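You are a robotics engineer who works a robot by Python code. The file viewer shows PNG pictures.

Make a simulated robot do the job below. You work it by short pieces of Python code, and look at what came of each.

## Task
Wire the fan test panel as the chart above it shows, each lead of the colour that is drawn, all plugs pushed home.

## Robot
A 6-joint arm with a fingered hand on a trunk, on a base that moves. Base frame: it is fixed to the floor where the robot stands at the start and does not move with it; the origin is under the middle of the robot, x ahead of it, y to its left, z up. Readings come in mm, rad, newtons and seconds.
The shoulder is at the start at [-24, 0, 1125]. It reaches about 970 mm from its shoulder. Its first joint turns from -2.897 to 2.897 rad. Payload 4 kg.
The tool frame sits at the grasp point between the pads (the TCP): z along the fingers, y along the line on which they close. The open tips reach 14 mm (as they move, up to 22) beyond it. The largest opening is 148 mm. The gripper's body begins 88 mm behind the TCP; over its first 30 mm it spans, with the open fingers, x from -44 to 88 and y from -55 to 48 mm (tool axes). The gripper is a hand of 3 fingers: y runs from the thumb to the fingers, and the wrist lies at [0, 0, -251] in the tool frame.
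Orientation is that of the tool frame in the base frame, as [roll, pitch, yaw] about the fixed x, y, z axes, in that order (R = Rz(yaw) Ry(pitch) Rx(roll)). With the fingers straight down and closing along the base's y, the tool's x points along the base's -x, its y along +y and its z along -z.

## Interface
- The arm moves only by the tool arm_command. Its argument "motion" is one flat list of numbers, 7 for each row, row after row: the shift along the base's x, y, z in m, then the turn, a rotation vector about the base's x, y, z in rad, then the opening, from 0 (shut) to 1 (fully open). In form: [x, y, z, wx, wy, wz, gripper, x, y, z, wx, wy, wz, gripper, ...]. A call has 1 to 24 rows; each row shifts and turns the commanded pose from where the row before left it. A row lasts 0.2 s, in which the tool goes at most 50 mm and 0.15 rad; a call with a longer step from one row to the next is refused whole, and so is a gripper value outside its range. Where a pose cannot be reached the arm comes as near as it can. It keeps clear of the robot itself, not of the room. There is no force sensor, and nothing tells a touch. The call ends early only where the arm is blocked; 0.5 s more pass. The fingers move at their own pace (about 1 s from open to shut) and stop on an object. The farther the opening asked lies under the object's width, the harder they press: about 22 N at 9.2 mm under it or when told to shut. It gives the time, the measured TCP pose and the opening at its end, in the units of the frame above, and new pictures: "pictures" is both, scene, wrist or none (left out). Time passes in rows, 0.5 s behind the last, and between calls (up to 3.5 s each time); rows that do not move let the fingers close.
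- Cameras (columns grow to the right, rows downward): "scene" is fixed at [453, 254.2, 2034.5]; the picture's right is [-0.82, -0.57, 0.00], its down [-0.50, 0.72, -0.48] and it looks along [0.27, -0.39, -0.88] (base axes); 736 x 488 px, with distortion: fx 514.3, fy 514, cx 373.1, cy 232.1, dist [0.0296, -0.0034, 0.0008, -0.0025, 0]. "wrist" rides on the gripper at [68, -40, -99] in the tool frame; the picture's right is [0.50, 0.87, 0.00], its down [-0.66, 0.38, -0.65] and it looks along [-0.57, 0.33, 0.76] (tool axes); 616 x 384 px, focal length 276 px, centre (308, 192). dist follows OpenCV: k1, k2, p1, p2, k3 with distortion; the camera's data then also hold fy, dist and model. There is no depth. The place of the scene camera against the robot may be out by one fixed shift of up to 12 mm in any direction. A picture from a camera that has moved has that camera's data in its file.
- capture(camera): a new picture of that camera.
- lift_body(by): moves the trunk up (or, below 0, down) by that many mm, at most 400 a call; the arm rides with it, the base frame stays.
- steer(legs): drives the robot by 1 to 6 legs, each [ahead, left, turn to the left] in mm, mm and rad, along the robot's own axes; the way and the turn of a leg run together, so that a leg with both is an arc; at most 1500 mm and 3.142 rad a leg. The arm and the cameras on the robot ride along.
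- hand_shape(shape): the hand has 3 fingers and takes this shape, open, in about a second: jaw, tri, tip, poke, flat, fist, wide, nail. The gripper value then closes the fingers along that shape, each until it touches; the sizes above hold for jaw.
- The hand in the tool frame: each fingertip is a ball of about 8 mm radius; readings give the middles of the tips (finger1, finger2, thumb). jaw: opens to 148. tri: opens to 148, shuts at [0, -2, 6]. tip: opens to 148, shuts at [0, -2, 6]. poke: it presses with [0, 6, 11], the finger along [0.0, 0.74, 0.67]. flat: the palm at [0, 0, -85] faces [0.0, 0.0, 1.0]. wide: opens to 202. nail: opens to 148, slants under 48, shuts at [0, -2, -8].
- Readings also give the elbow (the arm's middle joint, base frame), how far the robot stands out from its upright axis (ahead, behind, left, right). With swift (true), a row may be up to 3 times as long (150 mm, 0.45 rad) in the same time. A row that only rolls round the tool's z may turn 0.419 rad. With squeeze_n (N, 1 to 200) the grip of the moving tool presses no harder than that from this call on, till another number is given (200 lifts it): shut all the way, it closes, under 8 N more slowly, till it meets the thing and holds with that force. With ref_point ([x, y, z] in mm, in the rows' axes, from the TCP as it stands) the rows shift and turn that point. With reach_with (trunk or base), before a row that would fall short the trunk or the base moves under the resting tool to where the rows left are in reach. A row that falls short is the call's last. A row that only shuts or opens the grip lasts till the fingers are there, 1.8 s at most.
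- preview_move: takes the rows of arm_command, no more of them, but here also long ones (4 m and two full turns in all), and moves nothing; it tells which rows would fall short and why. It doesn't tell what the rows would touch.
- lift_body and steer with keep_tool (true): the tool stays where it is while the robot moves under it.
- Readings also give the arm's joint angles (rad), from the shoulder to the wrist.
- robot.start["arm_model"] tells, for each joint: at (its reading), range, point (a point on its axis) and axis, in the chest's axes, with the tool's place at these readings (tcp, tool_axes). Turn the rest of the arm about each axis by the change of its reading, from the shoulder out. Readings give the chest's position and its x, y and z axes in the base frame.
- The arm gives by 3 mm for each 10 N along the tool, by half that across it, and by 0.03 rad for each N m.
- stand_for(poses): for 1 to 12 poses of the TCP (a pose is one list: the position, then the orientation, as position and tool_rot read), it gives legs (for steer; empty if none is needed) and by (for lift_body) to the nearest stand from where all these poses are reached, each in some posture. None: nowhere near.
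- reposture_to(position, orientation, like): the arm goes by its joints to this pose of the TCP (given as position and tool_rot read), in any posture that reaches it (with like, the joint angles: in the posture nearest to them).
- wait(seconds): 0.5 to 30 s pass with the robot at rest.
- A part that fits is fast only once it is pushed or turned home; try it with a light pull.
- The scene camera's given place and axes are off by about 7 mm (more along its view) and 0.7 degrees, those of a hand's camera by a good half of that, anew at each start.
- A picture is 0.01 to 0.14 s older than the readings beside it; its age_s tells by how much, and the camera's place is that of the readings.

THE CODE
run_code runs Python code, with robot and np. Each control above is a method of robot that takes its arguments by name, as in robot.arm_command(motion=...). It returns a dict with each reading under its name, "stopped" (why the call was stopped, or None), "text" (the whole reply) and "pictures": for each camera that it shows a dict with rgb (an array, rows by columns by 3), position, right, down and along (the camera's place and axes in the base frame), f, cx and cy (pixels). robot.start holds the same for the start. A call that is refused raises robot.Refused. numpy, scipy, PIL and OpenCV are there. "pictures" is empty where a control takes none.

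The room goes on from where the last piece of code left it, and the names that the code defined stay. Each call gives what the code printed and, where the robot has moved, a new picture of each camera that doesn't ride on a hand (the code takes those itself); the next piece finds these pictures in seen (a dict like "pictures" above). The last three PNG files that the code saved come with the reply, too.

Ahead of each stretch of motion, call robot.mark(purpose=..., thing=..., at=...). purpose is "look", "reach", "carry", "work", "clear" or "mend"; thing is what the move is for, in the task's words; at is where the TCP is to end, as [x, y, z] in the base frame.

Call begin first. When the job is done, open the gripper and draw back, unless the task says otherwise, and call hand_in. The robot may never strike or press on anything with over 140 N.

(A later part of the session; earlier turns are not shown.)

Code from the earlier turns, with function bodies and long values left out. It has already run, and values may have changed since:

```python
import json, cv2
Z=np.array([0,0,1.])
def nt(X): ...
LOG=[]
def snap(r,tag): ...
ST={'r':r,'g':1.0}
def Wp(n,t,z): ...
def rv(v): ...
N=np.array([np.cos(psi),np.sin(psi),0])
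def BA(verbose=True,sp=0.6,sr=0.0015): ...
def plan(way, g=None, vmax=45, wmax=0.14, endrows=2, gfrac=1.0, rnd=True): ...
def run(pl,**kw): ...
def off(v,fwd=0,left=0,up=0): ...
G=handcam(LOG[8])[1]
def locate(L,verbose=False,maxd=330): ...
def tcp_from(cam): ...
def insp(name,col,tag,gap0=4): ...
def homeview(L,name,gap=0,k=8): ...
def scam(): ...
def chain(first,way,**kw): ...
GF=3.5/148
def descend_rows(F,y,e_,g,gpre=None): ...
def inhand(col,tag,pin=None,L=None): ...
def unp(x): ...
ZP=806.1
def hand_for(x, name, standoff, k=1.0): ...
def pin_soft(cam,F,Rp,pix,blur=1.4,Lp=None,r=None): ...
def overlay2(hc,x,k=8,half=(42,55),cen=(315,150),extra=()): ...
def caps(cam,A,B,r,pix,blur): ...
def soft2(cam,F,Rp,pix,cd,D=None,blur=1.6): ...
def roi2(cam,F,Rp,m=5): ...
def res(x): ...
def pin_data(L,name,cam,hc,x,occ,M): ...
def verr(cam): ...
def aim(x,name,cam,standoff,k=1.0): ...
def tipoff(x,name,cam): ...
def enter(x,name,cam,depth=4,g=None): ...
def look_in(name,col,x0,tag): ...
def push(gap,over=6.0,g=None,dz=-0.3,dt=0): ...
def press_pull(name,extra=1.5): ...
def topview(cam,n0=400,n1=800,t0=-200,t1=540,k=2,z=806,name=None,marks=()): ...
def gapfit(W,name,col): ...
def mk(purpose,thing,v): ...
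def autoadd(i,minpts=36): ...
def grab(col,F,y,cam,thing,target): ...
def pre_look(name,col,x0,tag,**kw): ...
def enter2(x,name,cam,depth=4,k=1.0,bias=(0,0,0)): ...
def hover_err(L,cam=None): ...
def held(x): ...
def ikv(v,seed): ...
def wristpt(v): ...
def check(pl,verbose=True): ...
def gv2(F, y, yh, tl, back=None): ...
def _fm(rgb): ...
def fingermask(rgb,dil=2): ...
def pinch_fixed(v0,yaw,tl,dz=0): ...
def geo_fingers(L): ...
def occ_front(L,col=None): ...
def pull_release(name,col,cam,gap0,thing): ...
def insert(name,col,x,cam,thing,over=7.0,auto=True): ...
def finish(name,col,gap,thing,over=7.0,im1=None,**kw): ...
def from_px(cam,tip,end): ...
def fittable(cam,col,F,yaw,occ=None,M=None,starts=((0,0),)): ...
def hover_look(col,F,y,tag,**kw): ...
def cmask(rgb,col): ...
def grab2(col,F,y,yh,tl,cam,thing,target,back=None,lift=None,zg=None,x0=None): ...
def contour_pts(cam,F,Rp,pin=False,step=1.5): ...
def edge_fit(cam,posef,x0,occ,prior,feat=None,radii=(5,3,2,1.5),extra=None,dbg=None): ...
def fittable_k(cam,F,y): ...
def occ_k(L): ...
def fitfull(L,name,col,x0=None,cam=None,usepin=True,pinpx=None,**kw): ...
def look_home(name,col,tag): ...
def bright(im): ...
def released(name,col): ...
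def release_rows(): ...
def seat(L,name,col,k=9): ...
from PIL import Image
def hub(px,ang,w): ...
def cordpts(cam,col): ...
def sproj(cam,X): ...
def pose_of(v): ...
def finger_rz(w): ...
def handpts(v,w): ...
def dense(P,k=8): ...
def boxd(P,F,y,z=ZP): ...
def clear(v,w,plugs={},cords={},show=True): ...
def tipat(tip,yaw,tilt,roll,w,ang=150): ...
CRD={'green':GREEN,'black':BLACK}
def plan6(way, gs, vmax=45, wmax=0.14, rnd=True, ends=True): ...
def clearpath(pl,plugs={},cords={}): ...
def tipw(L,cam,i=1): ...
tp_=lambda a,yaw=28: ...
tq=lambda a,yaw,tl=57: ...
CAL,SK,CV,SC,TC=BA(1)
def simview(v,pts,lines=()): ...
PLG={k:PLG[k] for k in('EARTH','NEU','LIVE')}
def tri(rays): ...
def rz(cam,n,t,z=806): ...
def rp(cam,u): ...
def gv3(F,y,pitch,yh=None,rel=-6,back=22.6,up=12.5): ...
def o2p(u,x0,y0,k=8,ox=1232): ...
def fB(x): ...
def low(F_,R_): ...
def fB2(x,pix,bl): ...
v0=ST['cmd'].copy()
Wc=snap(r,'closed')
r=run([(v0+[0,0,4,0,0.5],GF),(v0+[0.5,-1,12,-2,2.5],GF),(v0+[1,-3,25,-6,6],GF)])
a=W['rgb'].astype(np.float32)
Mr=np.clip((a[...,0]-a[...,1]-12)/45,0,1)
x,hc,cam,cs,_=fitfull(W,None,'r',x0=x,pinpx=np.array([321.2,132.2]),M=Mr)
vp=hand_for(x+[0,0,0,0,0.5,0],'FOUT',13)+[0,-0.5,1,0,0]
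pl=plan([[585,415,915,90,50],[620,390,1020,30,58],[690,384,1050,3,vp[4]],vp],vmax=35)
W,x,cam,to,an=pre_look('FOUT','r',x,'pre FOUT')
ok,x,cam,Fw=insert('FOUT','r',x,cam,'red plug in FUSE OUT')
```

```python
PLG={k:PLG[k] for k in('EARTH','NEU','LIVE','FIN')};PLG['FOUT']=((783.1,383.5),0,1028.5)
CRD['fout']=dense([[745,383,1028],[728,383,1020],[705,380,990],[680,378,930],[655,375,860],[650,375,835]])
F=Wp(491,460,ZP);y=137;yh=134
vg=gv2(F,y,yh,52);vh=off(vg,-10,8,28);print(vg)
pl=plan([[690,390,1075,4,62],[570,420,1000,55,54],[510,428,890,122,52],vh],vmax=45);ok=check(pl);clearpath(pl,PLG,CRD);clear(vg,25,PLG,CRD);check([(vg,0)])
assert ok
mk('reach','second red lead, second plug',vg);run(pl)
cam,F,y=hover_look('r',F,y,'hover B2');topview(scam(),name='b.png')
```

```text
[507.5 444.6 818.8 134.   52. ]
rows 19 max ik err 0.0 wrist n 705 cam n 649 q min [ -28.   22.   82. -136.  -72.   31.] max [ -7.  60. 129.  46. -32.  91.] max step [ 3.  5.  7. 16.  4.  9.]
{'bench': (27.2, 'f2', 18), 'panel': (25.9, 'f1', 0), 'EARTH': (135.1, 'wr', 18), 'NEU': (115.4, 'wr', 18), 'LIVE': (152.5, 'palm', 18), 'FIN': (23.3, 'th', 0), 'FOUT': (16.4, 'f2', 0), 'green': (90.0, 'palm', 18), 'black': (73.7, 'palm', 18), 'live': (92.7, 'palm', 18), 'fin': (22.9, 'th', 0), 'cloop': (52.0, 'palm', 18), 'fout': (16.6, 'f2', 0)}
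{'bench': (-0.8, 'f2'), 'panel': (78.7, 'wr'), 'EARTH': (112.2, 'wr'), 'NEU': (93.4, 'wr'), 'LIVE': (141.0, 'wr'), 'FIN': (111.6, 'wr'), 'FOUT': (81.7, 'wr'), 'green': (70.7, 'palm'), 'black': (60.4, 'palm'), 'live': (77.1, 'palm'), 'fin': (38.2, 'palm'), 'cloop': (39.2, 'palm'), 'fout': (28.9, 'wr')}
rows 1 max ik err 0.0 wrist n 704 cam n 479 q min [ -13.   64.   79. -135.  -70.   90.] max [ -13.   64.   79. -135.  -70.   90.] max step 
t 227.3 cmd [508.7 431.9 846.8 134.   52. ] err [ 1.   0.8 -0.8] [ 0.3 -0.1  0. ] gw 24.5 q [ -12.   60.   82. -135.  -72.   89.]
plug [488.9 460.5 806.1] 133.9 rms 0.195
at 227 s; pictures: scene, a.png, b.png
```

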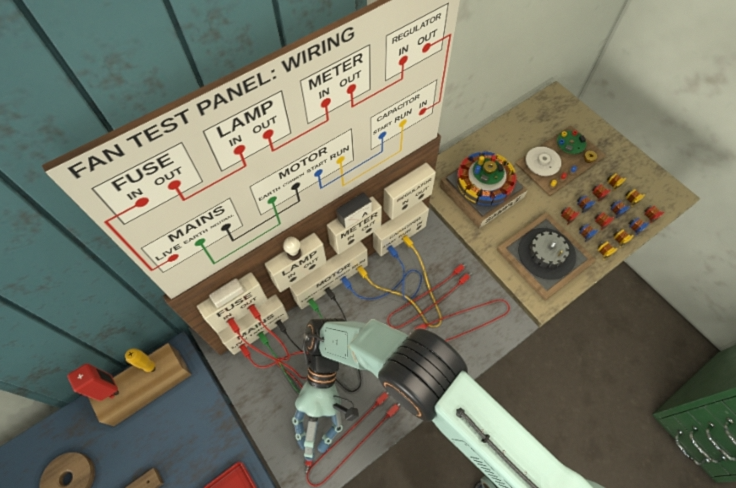

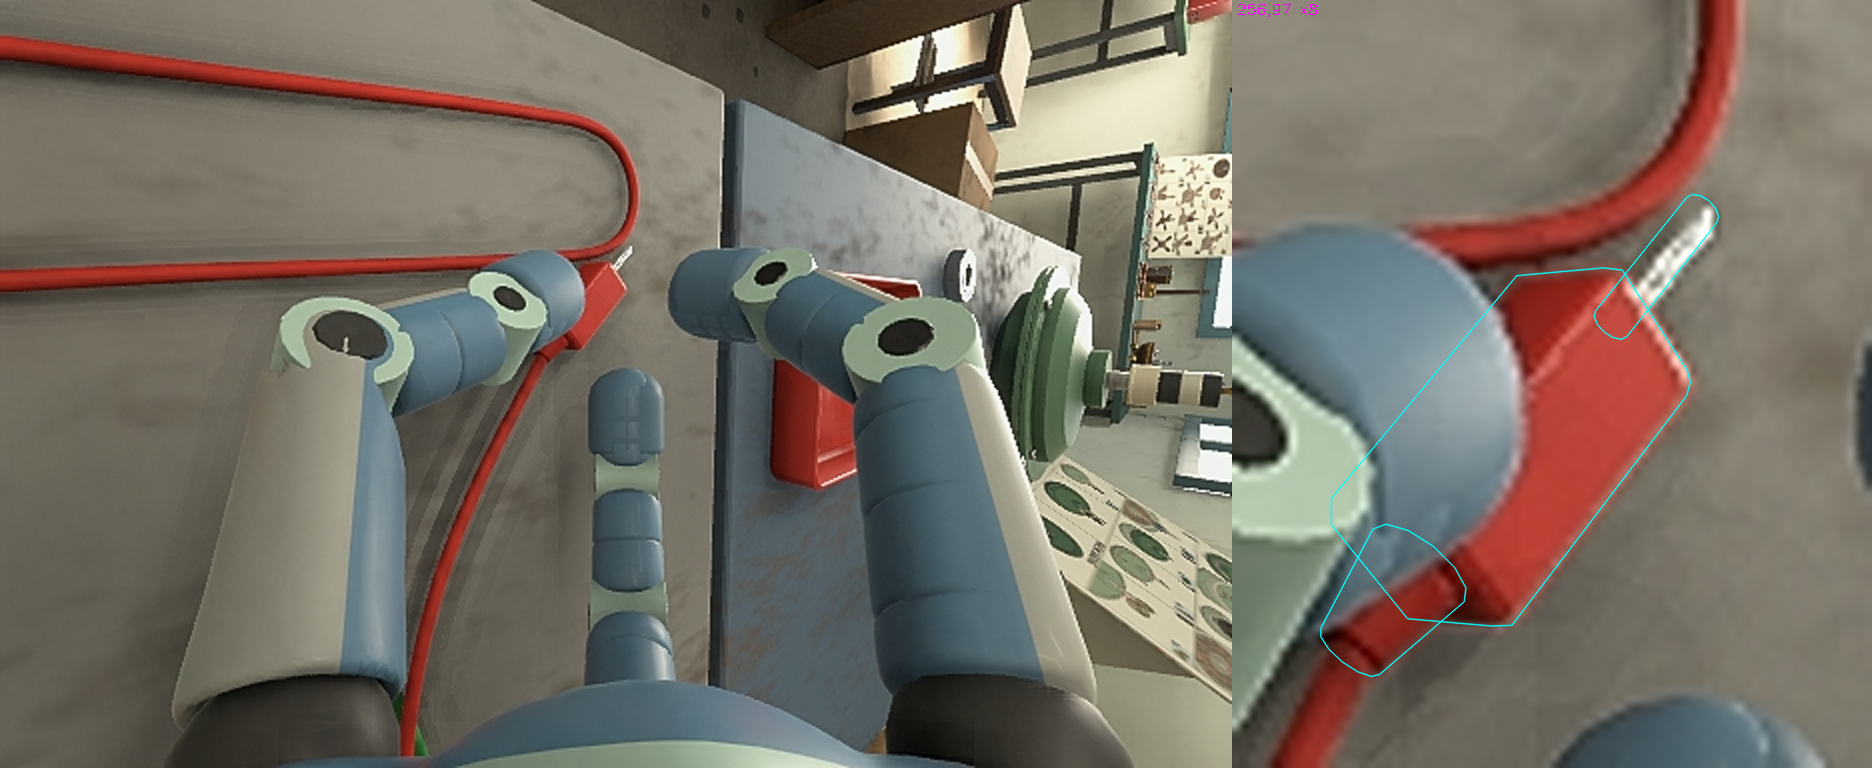

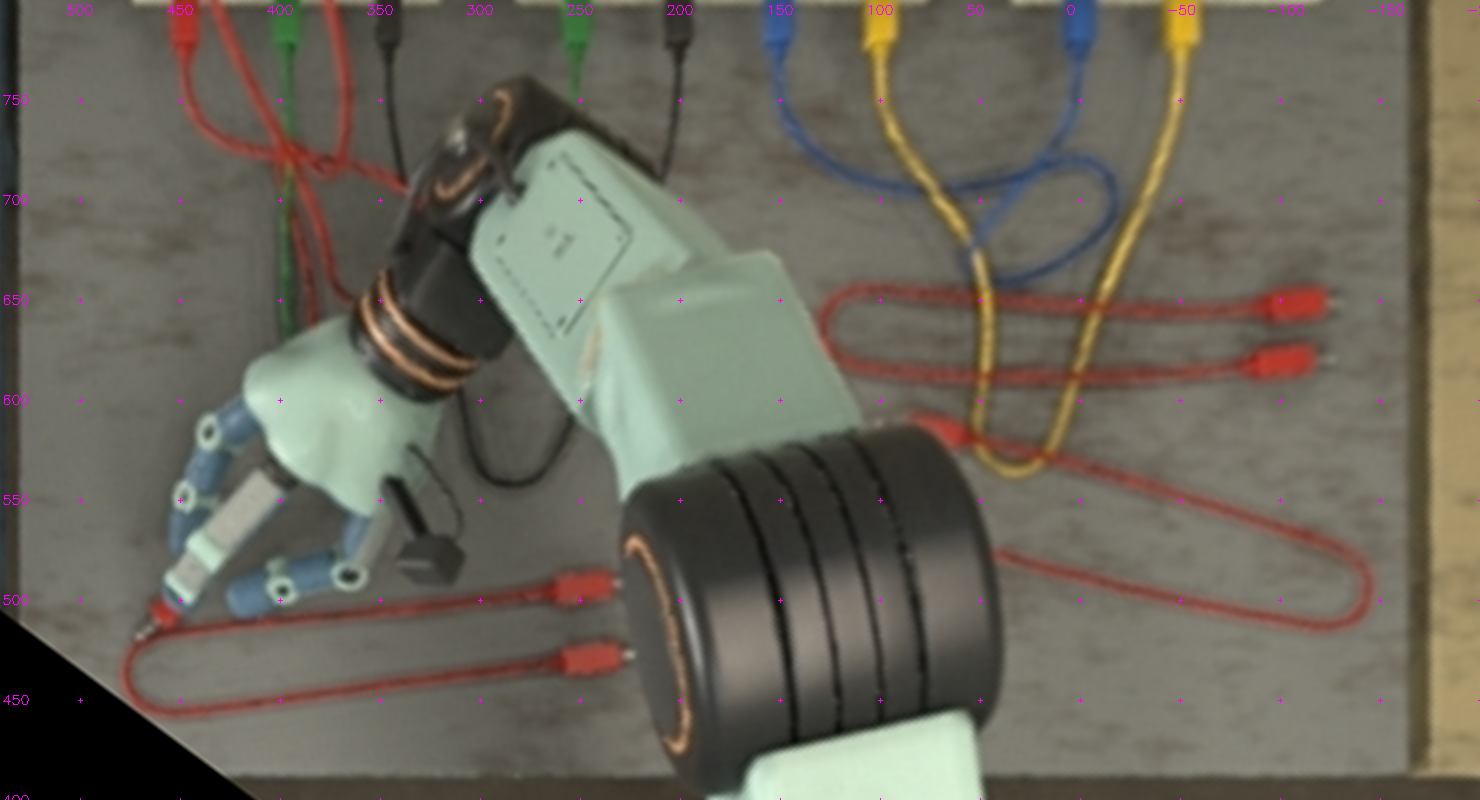

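```python
F2_,y2_,e,n_=fittable_k(cam,F,y);print(nt(F2_),y2_,e,n_)
def grab3(col,F,y,yh,tl,cam,thing,target,vias,back=None,lift=None,zg=818.6,x0=None):
    e_=hover_err(LOG[-1],cam);vg=gv2(F,y,yh,tl,back=back);vg[2]=zg;vg=vg-e_;print('hover err',e_)
    mk('reach',thing.split(' to ')[0],vg)
    pl=plan([off(vg,*a) for a in vias]+[vg],vmax=11)+[(vg,GF)]*3
    if not check(pl): return None
    r=run(pl);Wc=snap(r,'closed');print('closed tips',(Wc['tips']@G.T).ravel())
    robot.mark(purpose='carry',thing=thing,at=[float(a) for a in SK[target]-N*24+Z*12])
    v0=ST['cmd'];lift=np.zeros(5) if lift is None else np.array(lift,float)
    r=run([(off(v0,0,0,4),GF),(off(v0,0,0,11)+lift*0.35,GF),(off(v0,-2,0,23)+lift,GF)]);W=snap(r,'lift')
    x,hc,cam,cs,_=fitfull(W,None,col,x0=[22.5,0,-14,1,-7,0] if x0 is None else x0);print('tips',(W['tips']@G.T).ravel(),'\n plug',x,'cost %.1f'%cs)
    Image.fromarray(np.hstack([cv2.resize(W['rgb'],None,fx=2,fy=2,interpolation=cv2.INTER_CUBIC),overlay2(hc,x,k=8,half=(40,48),cen=(312,158))])).save('b.png');return x
x=grab3('r',F,y,y+1,52,cam,'red lead to LAMP IN','LIN',[(-9,0,12),(-9,0,1.0)],back=23.0,lift=[2,-1,0,-6,0]);print(held(x))
vp=hand_for(x+[0,0,0,0,0,0],'LIN',12.5)+[0,-1,1.2,0,0];print(vp)
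pl=plan([[545,410,920,90,55],[620,320,1020,25,60],[690,283,1050,3,vp[4]],vp],vmax=35);print(check(pl));clearpath(pl,PLG,CRD)
```

```text
[486.6 456.9 806.1] 141.53472406965545 0.3778209239530857 21
hover err [ 0.6 -0.5 -0.8  0.   0. ]
rows 8 max ik err 0.0 wrist n 709 cam n 484 q min [ -13.   61.   78. -136.  -72.   89.] max [ -12.   64.   81. -135.  -71.   90.] max step [0. 1. 1. 0. 1. 0.]
t 229.7 cmd [504.2 444.5 819.4 134.9  52. ] err [ 1.8  1.6 -0.6] [ 0.3  0.  -0.2] gw 14.1 q [ -13.   64.   79. -135.  -71.   89.]
closed tips [  3.2  -0.7   3.9   1.1 -13.2  -7.1   0.4  11.5  -8.2]
t 230.9 cmd [507.6 442.1 842.4 128.9  52. ] err [ 1.4  1.8 -1.9] [ 0.  -0.1  0. ] gw 11.4 q [ -12.   59.   85. -131.  -68.   90.]
tips [  1.9   0.9   0.    0.  -12.3  -7.7   0.4  11.5  -8.2] 
 plug [ 23.   -0.6 -15.7  -0.5 -12.    0.4] cost 9.6
GRIP NOT AS EXPECTED
False
[ 731.1  281.  1040.2    0.5   64. ]
rows 18 max ik err 0.0 wrist n 686 cam n 663 q min [ -15.   23.   88. -128.  -66.   46.] max [ -3.  57. 134.  25. -38.  90.] max step [ 2.  3.  6. 13.  3.  6.]
True
{'bench': (30.2, 'th', 0), 'panel': (34.6, 'f1', 17), 'EARTH': (147.1, 'wr', 0), 'NEU': (127.0, 'wr', 0), 'LIVE': (158.1, 'palm', 0), 'FIN': (116.6, 'th', 17), 'FOUT': (75.9, 'th', 17), 'green': (93.6, 'palm', 0), 'black': (76.2, 'palm', 0), 'live': (97.0, 'palm', 0), 'fin': (53.8, 'palm', 0), 'cloop': (56.6, 'palm', 0), 'fout': (53.3, 'palm', 0)}
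at 231 s; pictures: scene, b.png
```

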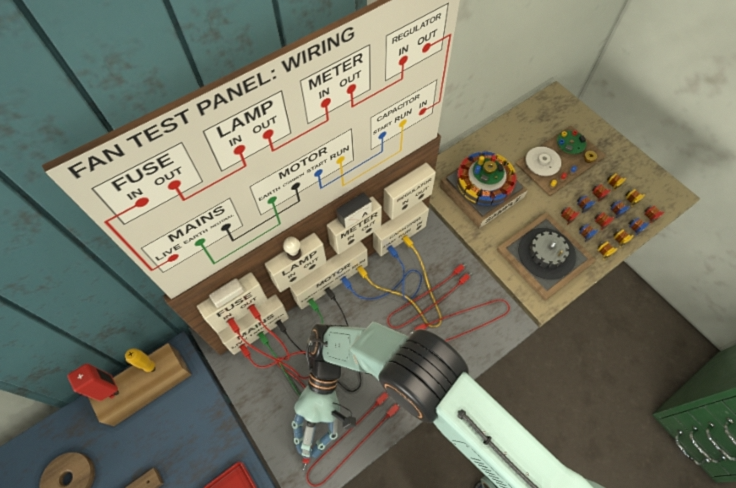

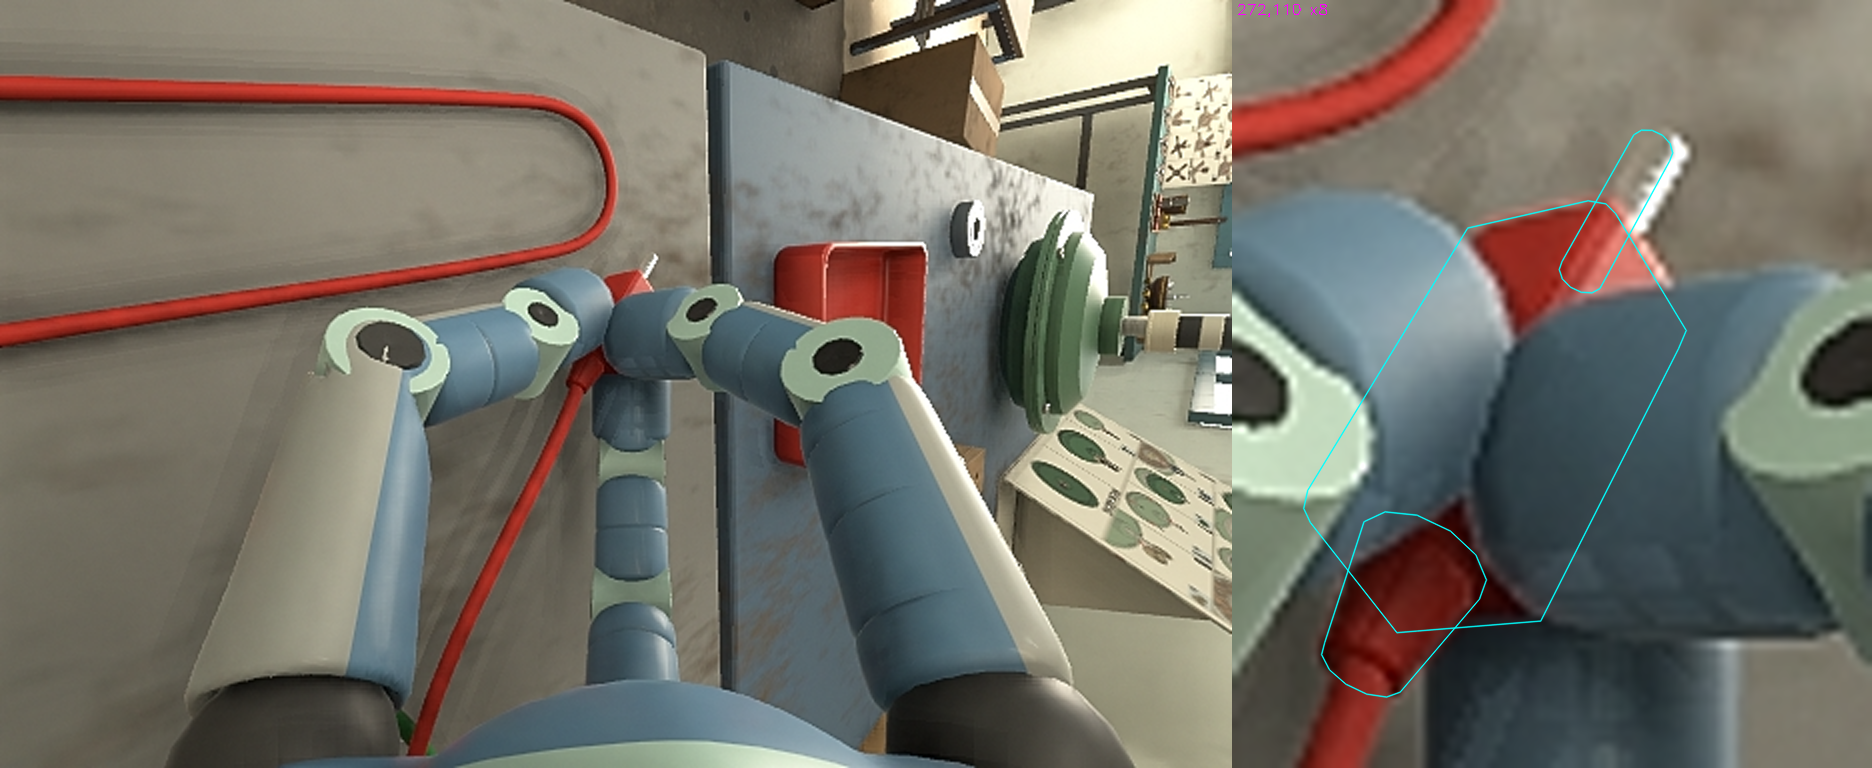

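```python
x,hc,cam,cs,_=fitfull(LOG[-1],None,'r',x0=x,pinpx=np.array([326.0,128.6]));print(x,cs)
vp=hand_for(x,'LIN',12.5)+[0,-1,1.5,0,0];print(vp)
pl=plan([[545,410,920,90,55],[620,320,1020,25,60],[690,283,1050,3,vp[4]],vp],vmax=35);assert check(pl)
run(pl);W,x,cam,to,an=pre_look('LIN','r',x,'pre LIN');topview(scam(),name='b.png')
```

```text
[ 23.1  -0.5 -14.4   0.1  -9.1  -0.8] 12.624506880375565
[ 731.7  281.2 1040.5   -0.1   61.1]
rows 18 max ik err 0.0 wrist n 686 cam n 669 q min [ -15.   22.   88. -128.  -66.   43.] max [ -3.  57. 134.  29. -34.  90.] max step [ 2.  3.  7. 14.  3.  7.]
t 235.0 cmd [ 731.7  281.2 1040.5   -0.1   61.1] err [-0.6  2.  -2.3] [-0.   0.1 -0. ] gw 12.3 q [-15.  28. 116.  29. -34.  42.]
tips [  1.9   0.9   0.   -0.  -12.2  -8.5   0.4  11.5  -8.2] 
 plug [ 23.4  -0.4 -15.7  -0.1 -11.   -0.3] cost 11.1 pin used True {'NEU': 39, 'LIN': 48} 
 tip rel socket [-11.6   1.1  -2.9] angles [-0.3 -1.9]
at 235 s; pictures: scene, a.png, b.png
```

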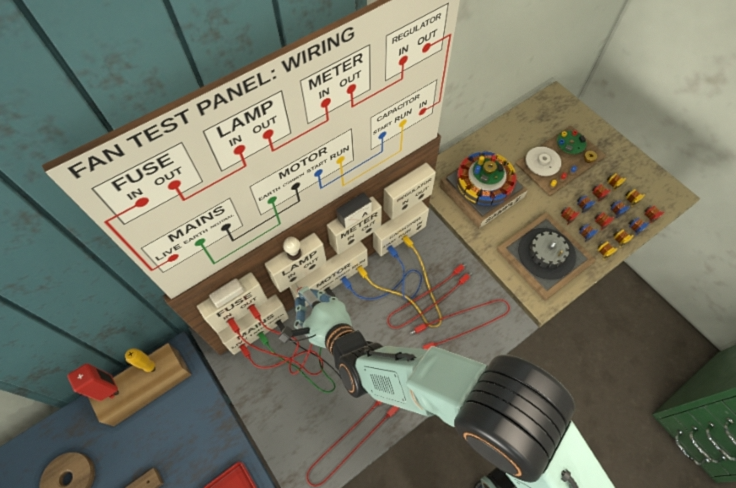

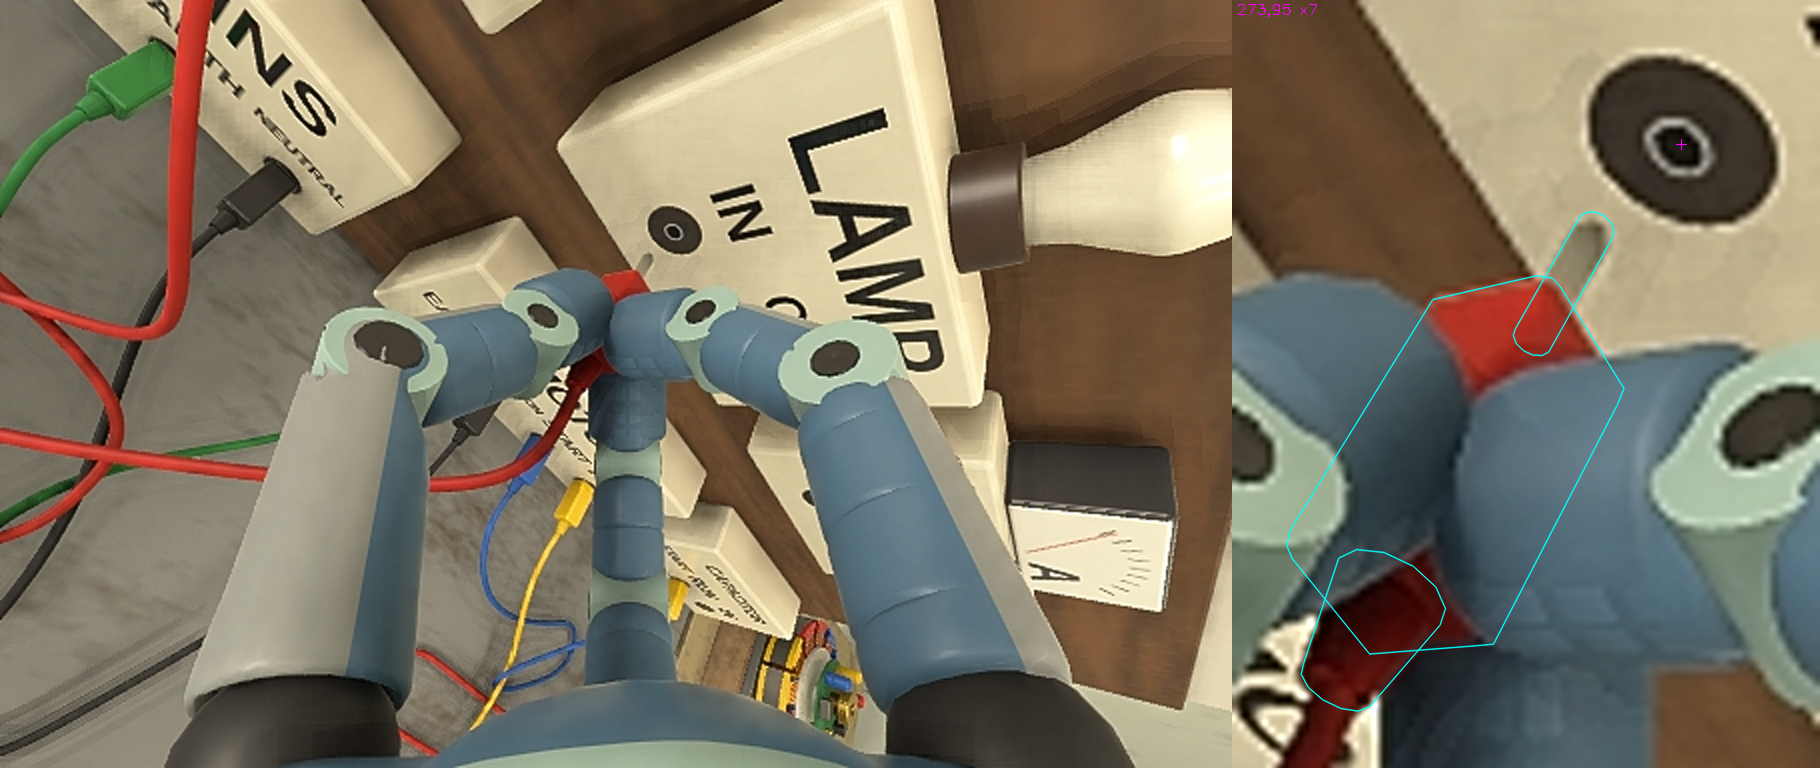

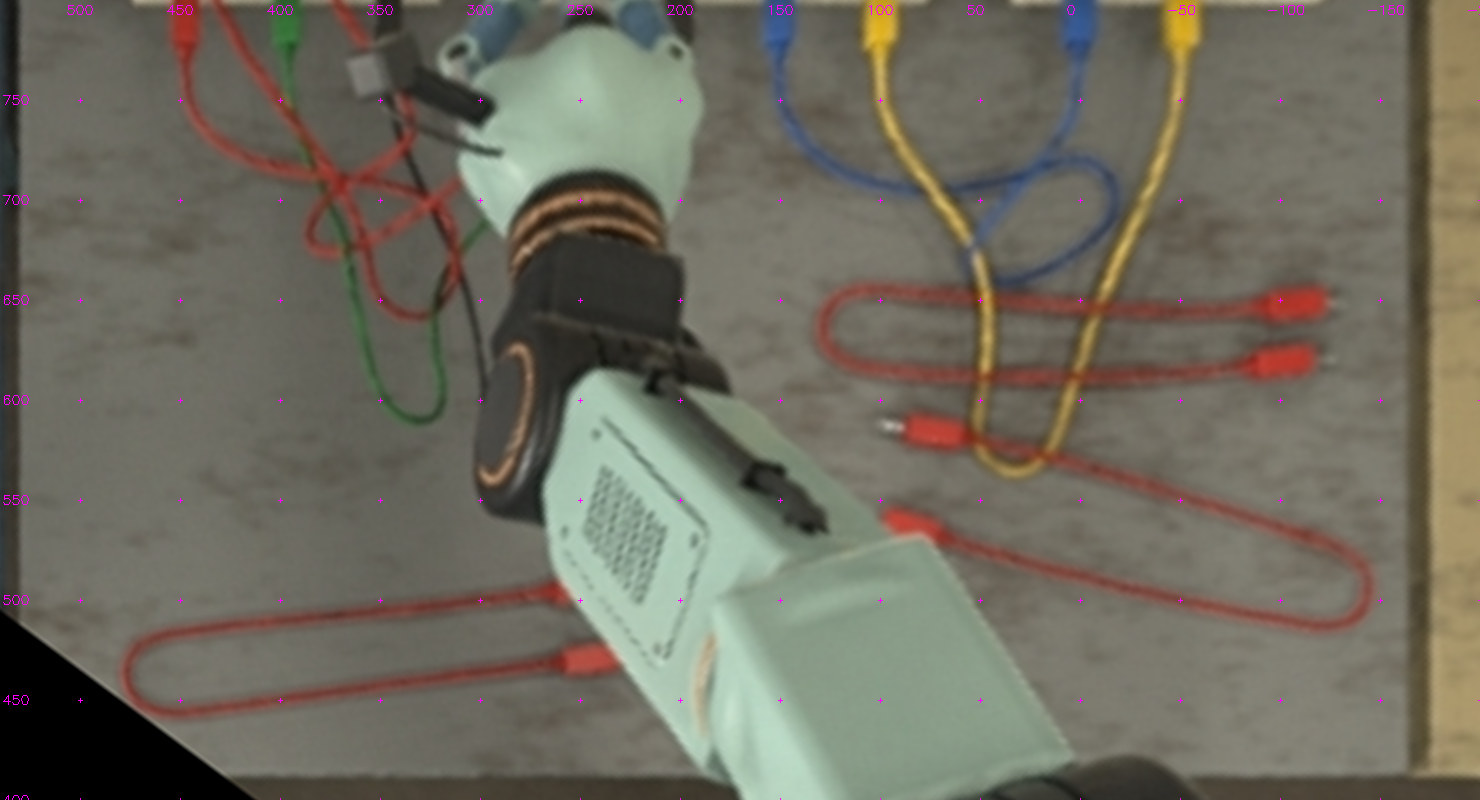

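```python
ok,x,cam,Fw=insert('LIN','r',x,cam,'red plug in LAMP IN');print(ok)
```

```text
t 236.6 cmd [ 747.2  280.  1042.1    0.1   63. ] err [ 0.8  1.7 -3. ] [-0.1  0.   0.1] gw 12.5 q [-14.  30. 114.  27. -35.  44.]
tips [  2.7  -0.1   2.3  -0.1 -13.3  -8.4  -0.7   9.2  -6.8] 
 plug [ 23.4  -0.7 -16.7   1.  -12.6  -0.6] front rel socket [-9.8 -0.8 -0.5] angles [ 1.1 -1.6] defl [ 0.2  1.6 -2.2] cost 6.8
t 238.4 cmd [ 764.   280.  1040.4    0.1   63. ] err [-5.9  1.5  0.8] [-0.1 -0.  -0. ] gw 13.9 q [-14.  31. 112.  27. -34.  43.]
push LIN tips [  2.   -0.    2.4  -1.  -11.7  -8.4  -0.7   9.2  -6.8] gap -1.0 angles [1.6 0.3 0. ] defl [-5.2  1.8 -0.3] tcp-socket [-24.6   0.1  11.6]
t 239.3 cmd [ 756.3  280.  1042.6    0.1   63. ] err [ 1.   2.5 -1.8] [-0.1 -0.2  0.1] gw 12.3 q [-14.  31. 113.  27. -34.  43.]
pull LIN tips [  2.4  -0.2   0.6   0.7 -11.2  -7.3  -0.7   9.2  -6.8] gap -1.3 angles [ 2.6  0.6 -0.8] defl [ 1.4  1.6 -2.2] tcp-socket [-25.7  -0.1  11.9]
t 240.8 cmd [ 740.3  282.  1058.6    0.1   63. ] err [ 1.4  0.2 -1.8] [-0.1 -0.2  0.2] gw 24.4 q [-15.  28. 116.  28. -34.  42.]
True
at 241 s; pictures: scene, c.png, a.png, b.png
```

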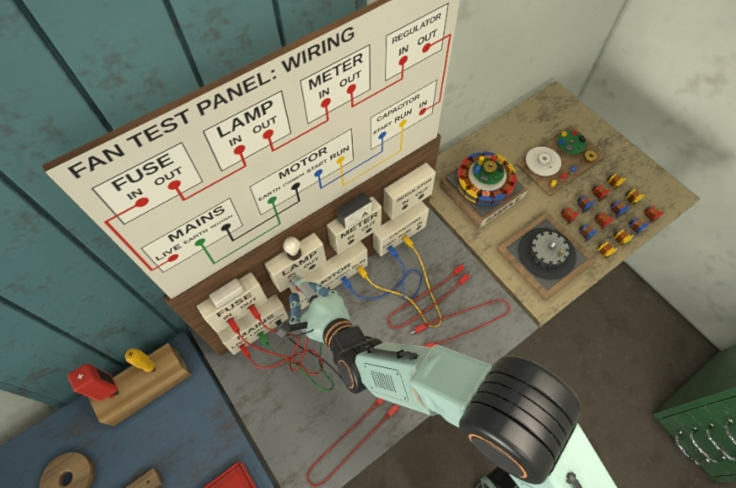

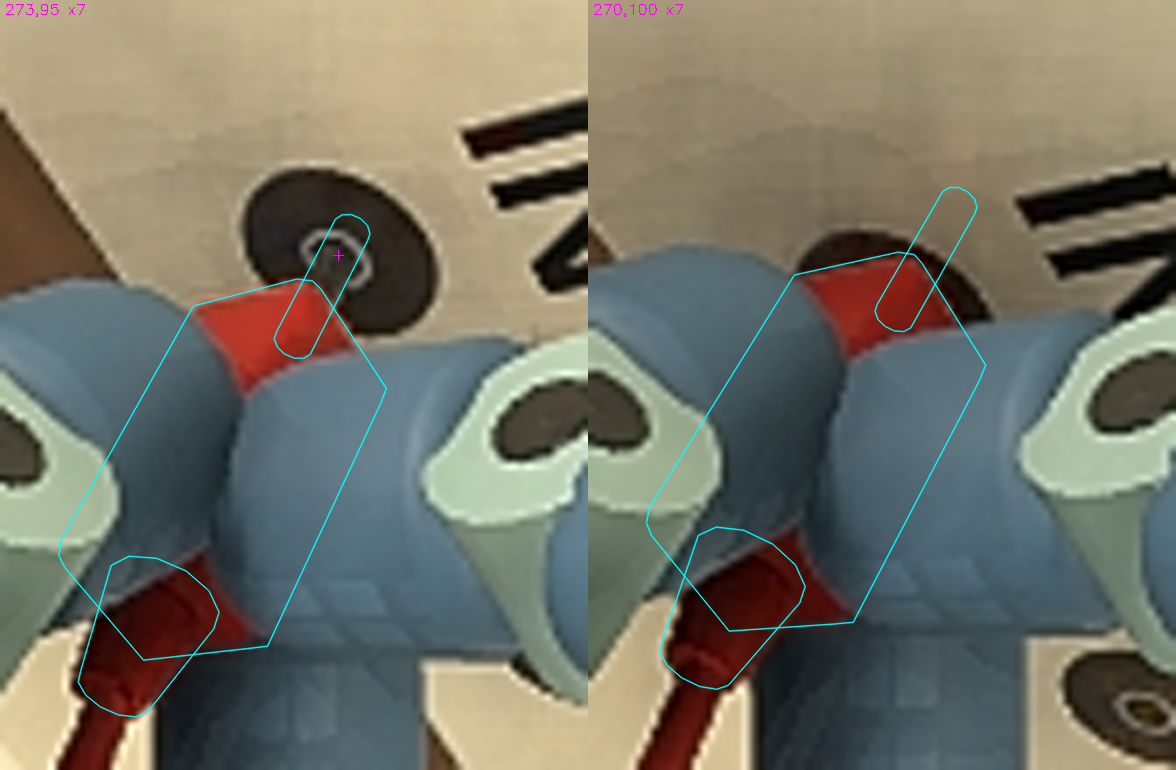

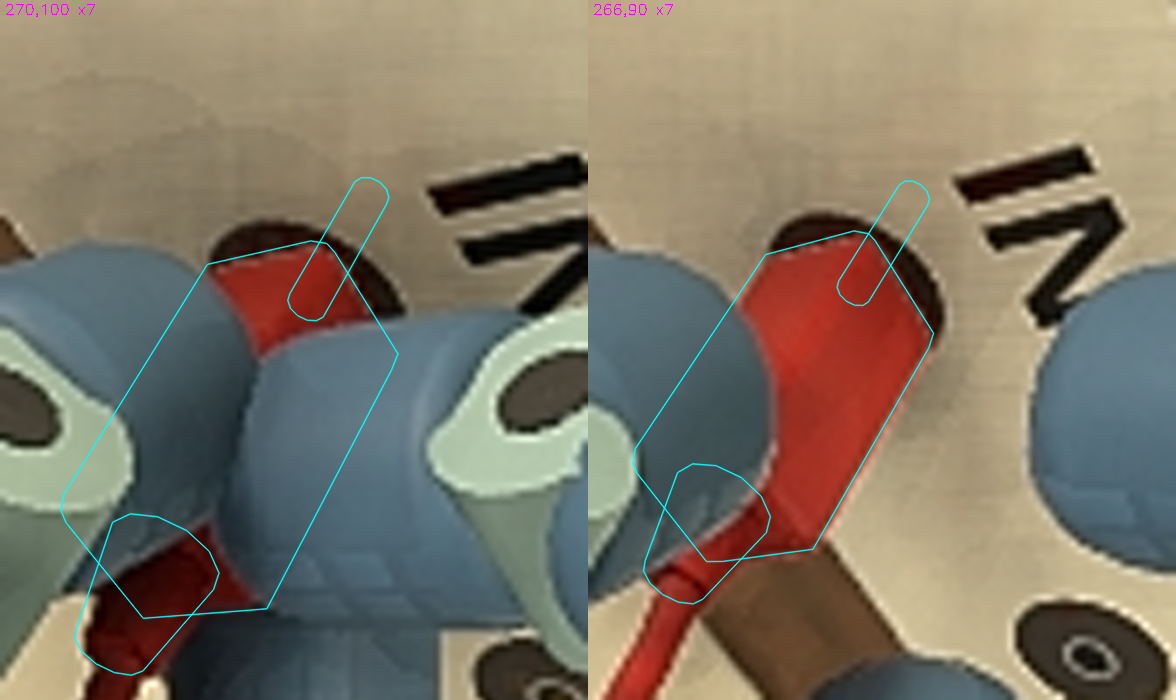

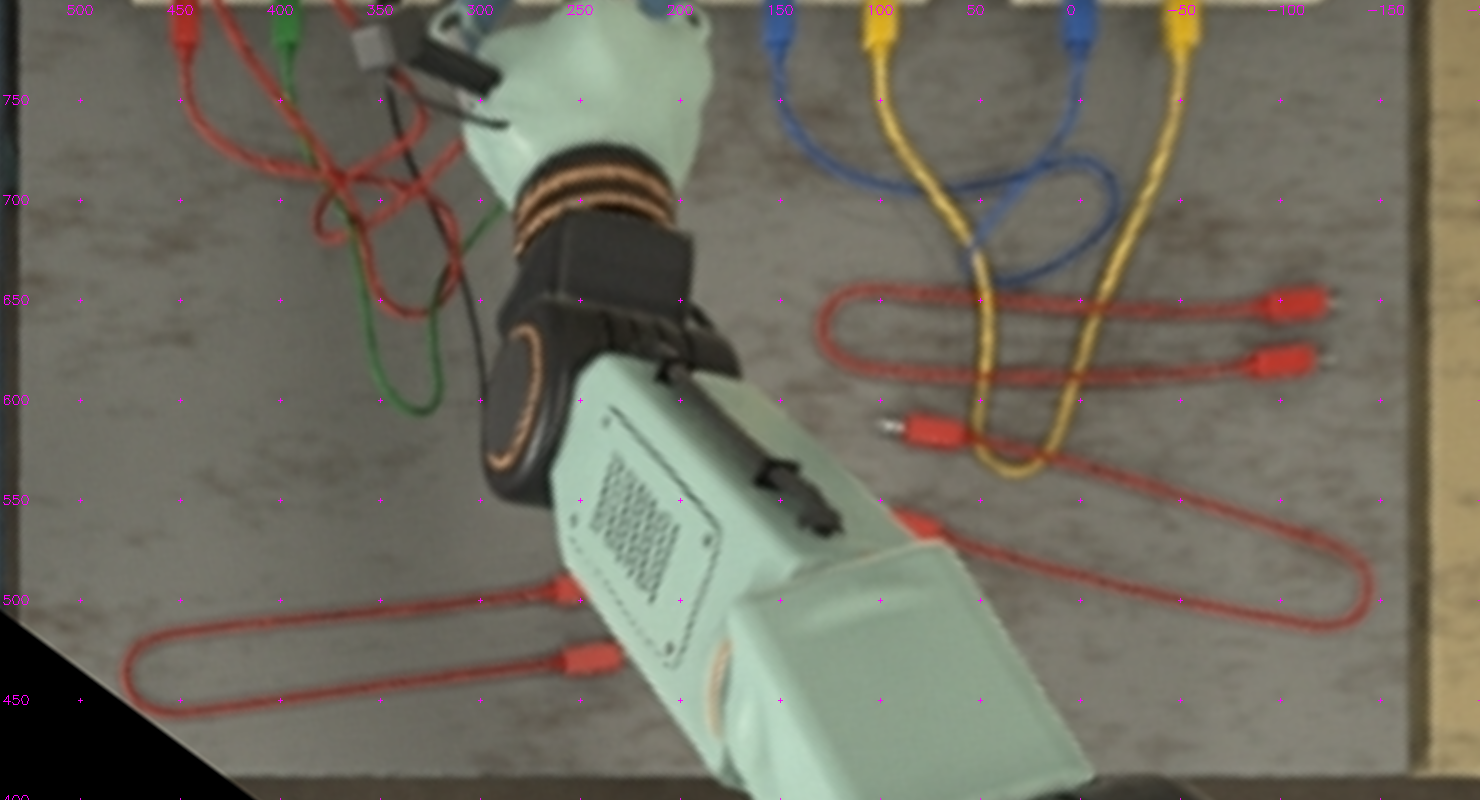

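```python
for i,L in enumerate(LOG):
    if L['tag'] in('pre FOUT','released FOUT','pre LIN','released LIN'): autoadd(i)
CAL,SK,CV,SC,TC=BA(1)
sc=scam();topview(sc,n0=470,n1=790,t0=-170,t1=180,k=4,name='b.png')
ims=[]
for i in (53,62,63,65,71,73):
    c=locate(LOG[i]);ims.append(topview(c,n0=500,n1=720,t0=-100,t1=160,k=2.4,z=804))
Image.fromarray(np.vstack([np.hstack(ims[:3]),np.hstack(ims[3:])])).save('a.png')
```

```text
he [-2.4  3.1 -3.7  1.7  2.7  5.7] +- [0.3 0.5 0.6 1.1 0.8 1.2]
sc [-2.   4.7  3.4 -7.9  3.4  9.7] +- [2.7 2.6 2.  2.2 2.3 1.8]
n 783.64 +- 0.48
yaw 0.59 +- 1.57
zl 868.57 +- 0.56
zu 1028.48 +- 0.53
zp 806.29 +- 0.77
t [445.  396.6 348.7 258.9 210.8 162.8 114.8  20.4 -27.6 -76.4 430.8 383.1 280.9 232.8 131.   83.  -19.5 -67.4] +- 
cost 43.58728973769971 370 []
at 241 s; pictures: b.png, a.png
```

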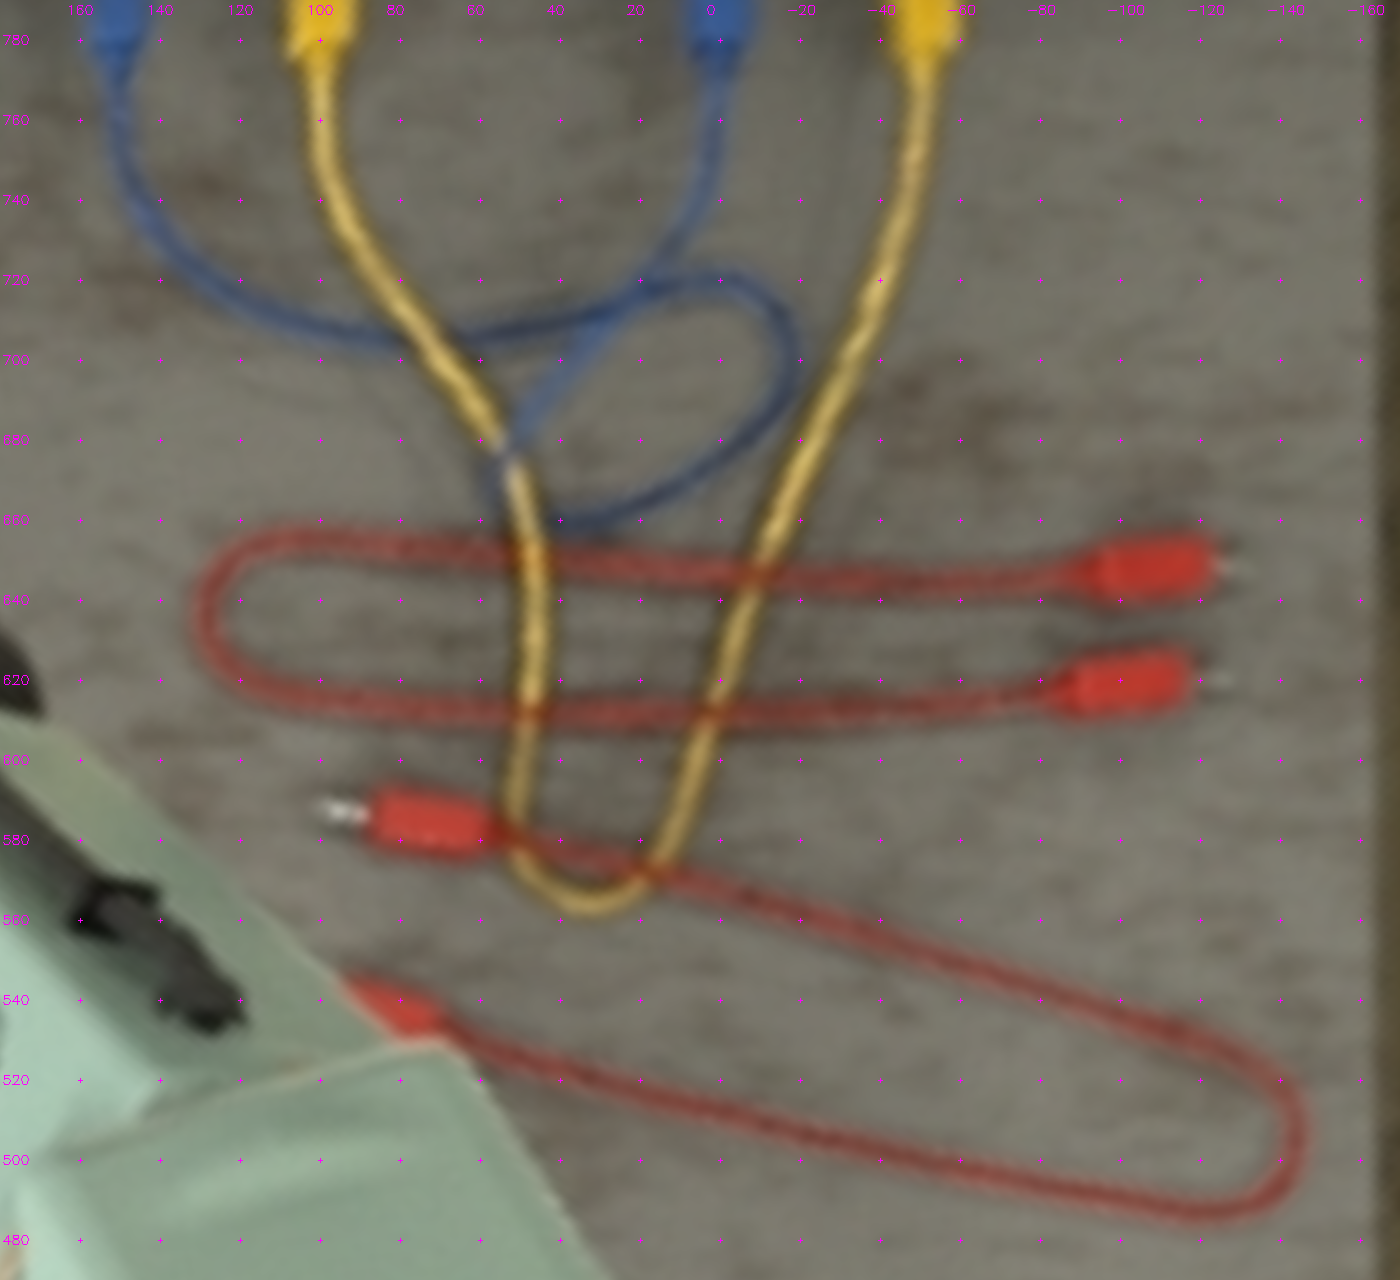

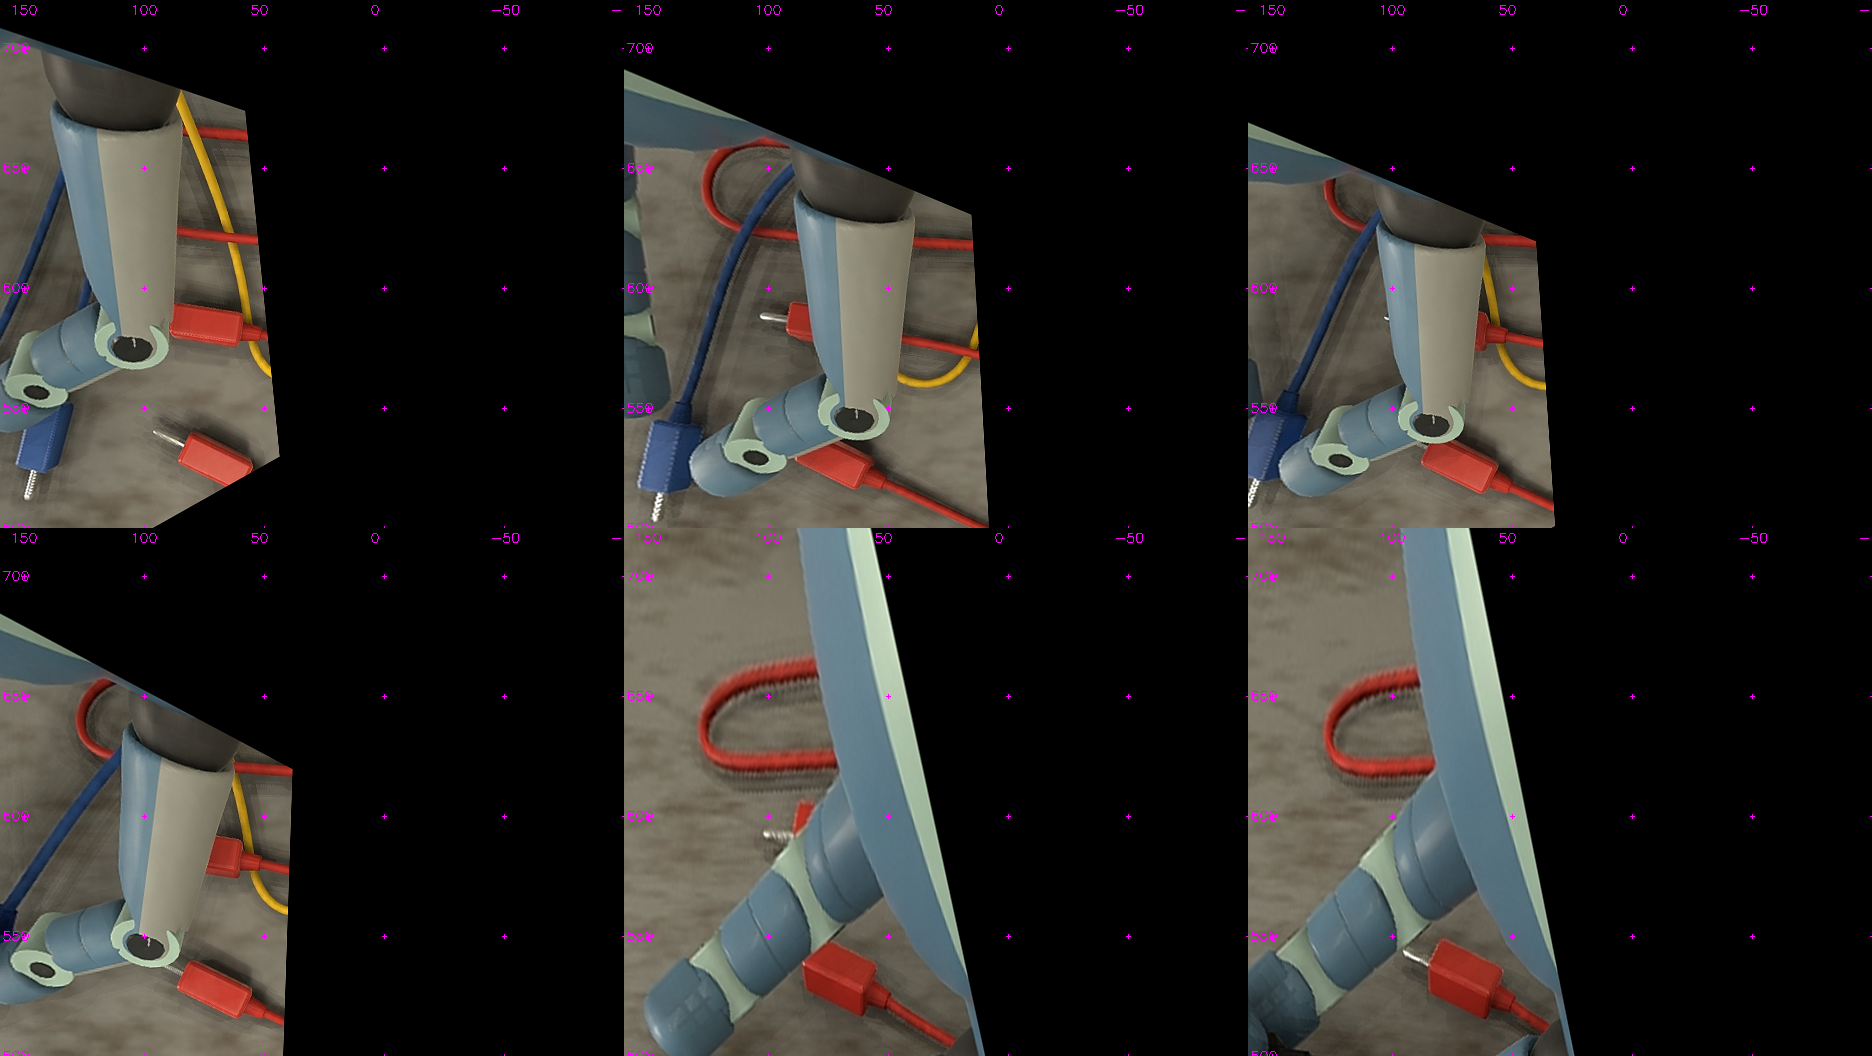

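```python
a=topview(sc,n0=590,n1=680,t0=-160,t1=-60,k=10,marks=[(Wp(648.5,-121.5,ZP),-86),(Wp(620,-115.5,ZP),-85)]);Image.fromarray(a).save('b.png')
D1=((648.5,-121.5),-86);D2=((620,-115.5),-85)
for nm,me,ot in(('D1',D1,D2),('D2',D2,D1)):
    for dy in(-12,-8,0,8,12):
        for w,back,tl in((25,22.6,52),(21,22.6,52),(21,24.5,52),(21,24.5,46)):
            v=gv2(Wp(*me[0],ZP),me[1],me[1]+dy,tl,back=back);o=clear(v,w,{'me':me,'ot':ot},{},False);print(nm,dy,w,back,tl,o['me'],o['ot'],end=' | ')
        print()
```

```text
D1 -12 25 22.6 52 (2.3, 'f2') (-6.5, 'f2') | D1 -12 21 22.6 52 (0.8, 'f2') (-5.6, 'f2') | D1 -12 21 24.5 52 (0.8, 'f2') (-4.9, 'f2') | D1 -12 21 24.5 46 (0.8, 'f2') (-5.0, 'f2') | 
D1 -8 25 22.6 52 (2.7, 'f2') (-7.4, 'f2') | D1 -8 21 22.6 52 (1.0, 'f2') (-7.1, 'f2') | D1 -8 21 24.5 52 (1.0, 'f2') (-6.0, 'f2') | D1 -8 21 24.5 46 (1.0, 'f2') (-6.2, 'f2') | 
D1 0 25 22.6 52 (3.1, 'th') (-10.5, 'f2') | D1 0 21 22.6 52 (1.3, 'f2') (-8.9, 'f2') | D1 0 21 24.5 52 (1.3, 'f2') (-8.9, 'f2') | D1 0 21 24.5 46 (1.3, 'f2') (-8.9, 'f2') | 
D1 8 25 22.6 52 (2.7, 'th') (-10.9, 'f2') | D1 8 21 22.6 52 (1.0, 'th') (-10.2, 'f2') | D1 8 21 24.5 52 (1.0, 'th') (-10.2, 'f2') | D1 8 21 24.5 46 (1.0, 'th') (-9.1, 'f2') | 
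D1 12 25 22.6 52 (2.3, 'th') (-10.9, 'f2') | D1 12 21 22.6 52 (0.8, 'th') (-10.3, 'f2') | D1 12 21 24.5 52 (0.8, 'th') (-10.3, 'f2') | D1 12 21 24.5 46 (0.8, 'th') (-9.1, 'f2') | 
D2 -12 25 22.6 52 (2.3, 'f2') (-4.7, 'th') | D2 -12 21 22.6 52 (0.8, 'f2') (-3.6, 'th') | D2 -12 21 24.5 52 (0.8, 'f2') (-2.3, 'th') | D2 -12 21 24.5 46 (0.8, 'f2') (-2.3, 'th') | 
D2 -8 25 22.6 52 (2.7, 'f2') (-3.7, 'th') | D2 -8 21 22.6 52 (1.0, 'f2') (-2.8, 'th') | D2 -8 21 24.5 52 (1.0, 'f2') (-1.4, 'th') | D2 -8 21 24.5 46 (1.0, 'f2') (-1.3, 'th') | 
D2 0 25 22.6 52 (3.1, 'th') (-2.1, 'th') | D2 0 21 22.6 52 (1.3, 'f2') (-1.2, 'th') | D2 0 21 24.5 52 (1.3, 'f2') (0.0, 'th') | D2 0 21 24.5 46 (1.3, 'f2') (0.1, 'th') | 
D2 8 25 22.6 52 (2.7, 'th') (0.1, 'th') | D2 8 21 22.6 52 (1.0, 'th') (0.4, 'th') | D2 8 21 24.5 52 (1.0, 'th') (1.9, 'th') | D2 8 21 24.5 46 (1.0, 'th') (2.0, 'th') | 
D2 12 25 22.6 52 (2.3, 'th') (1.3, 'th') | D2 12 21 22.6 52 (0.8, 'th') (1.4, 'th') | D2 12 21 24.5 52 (0.8, 'th') (2.9, 'th') | D2 12 21 24.5 46 (0.8, 'th') (3.0, 'th') |
at 241 s; pictures: b.png
```

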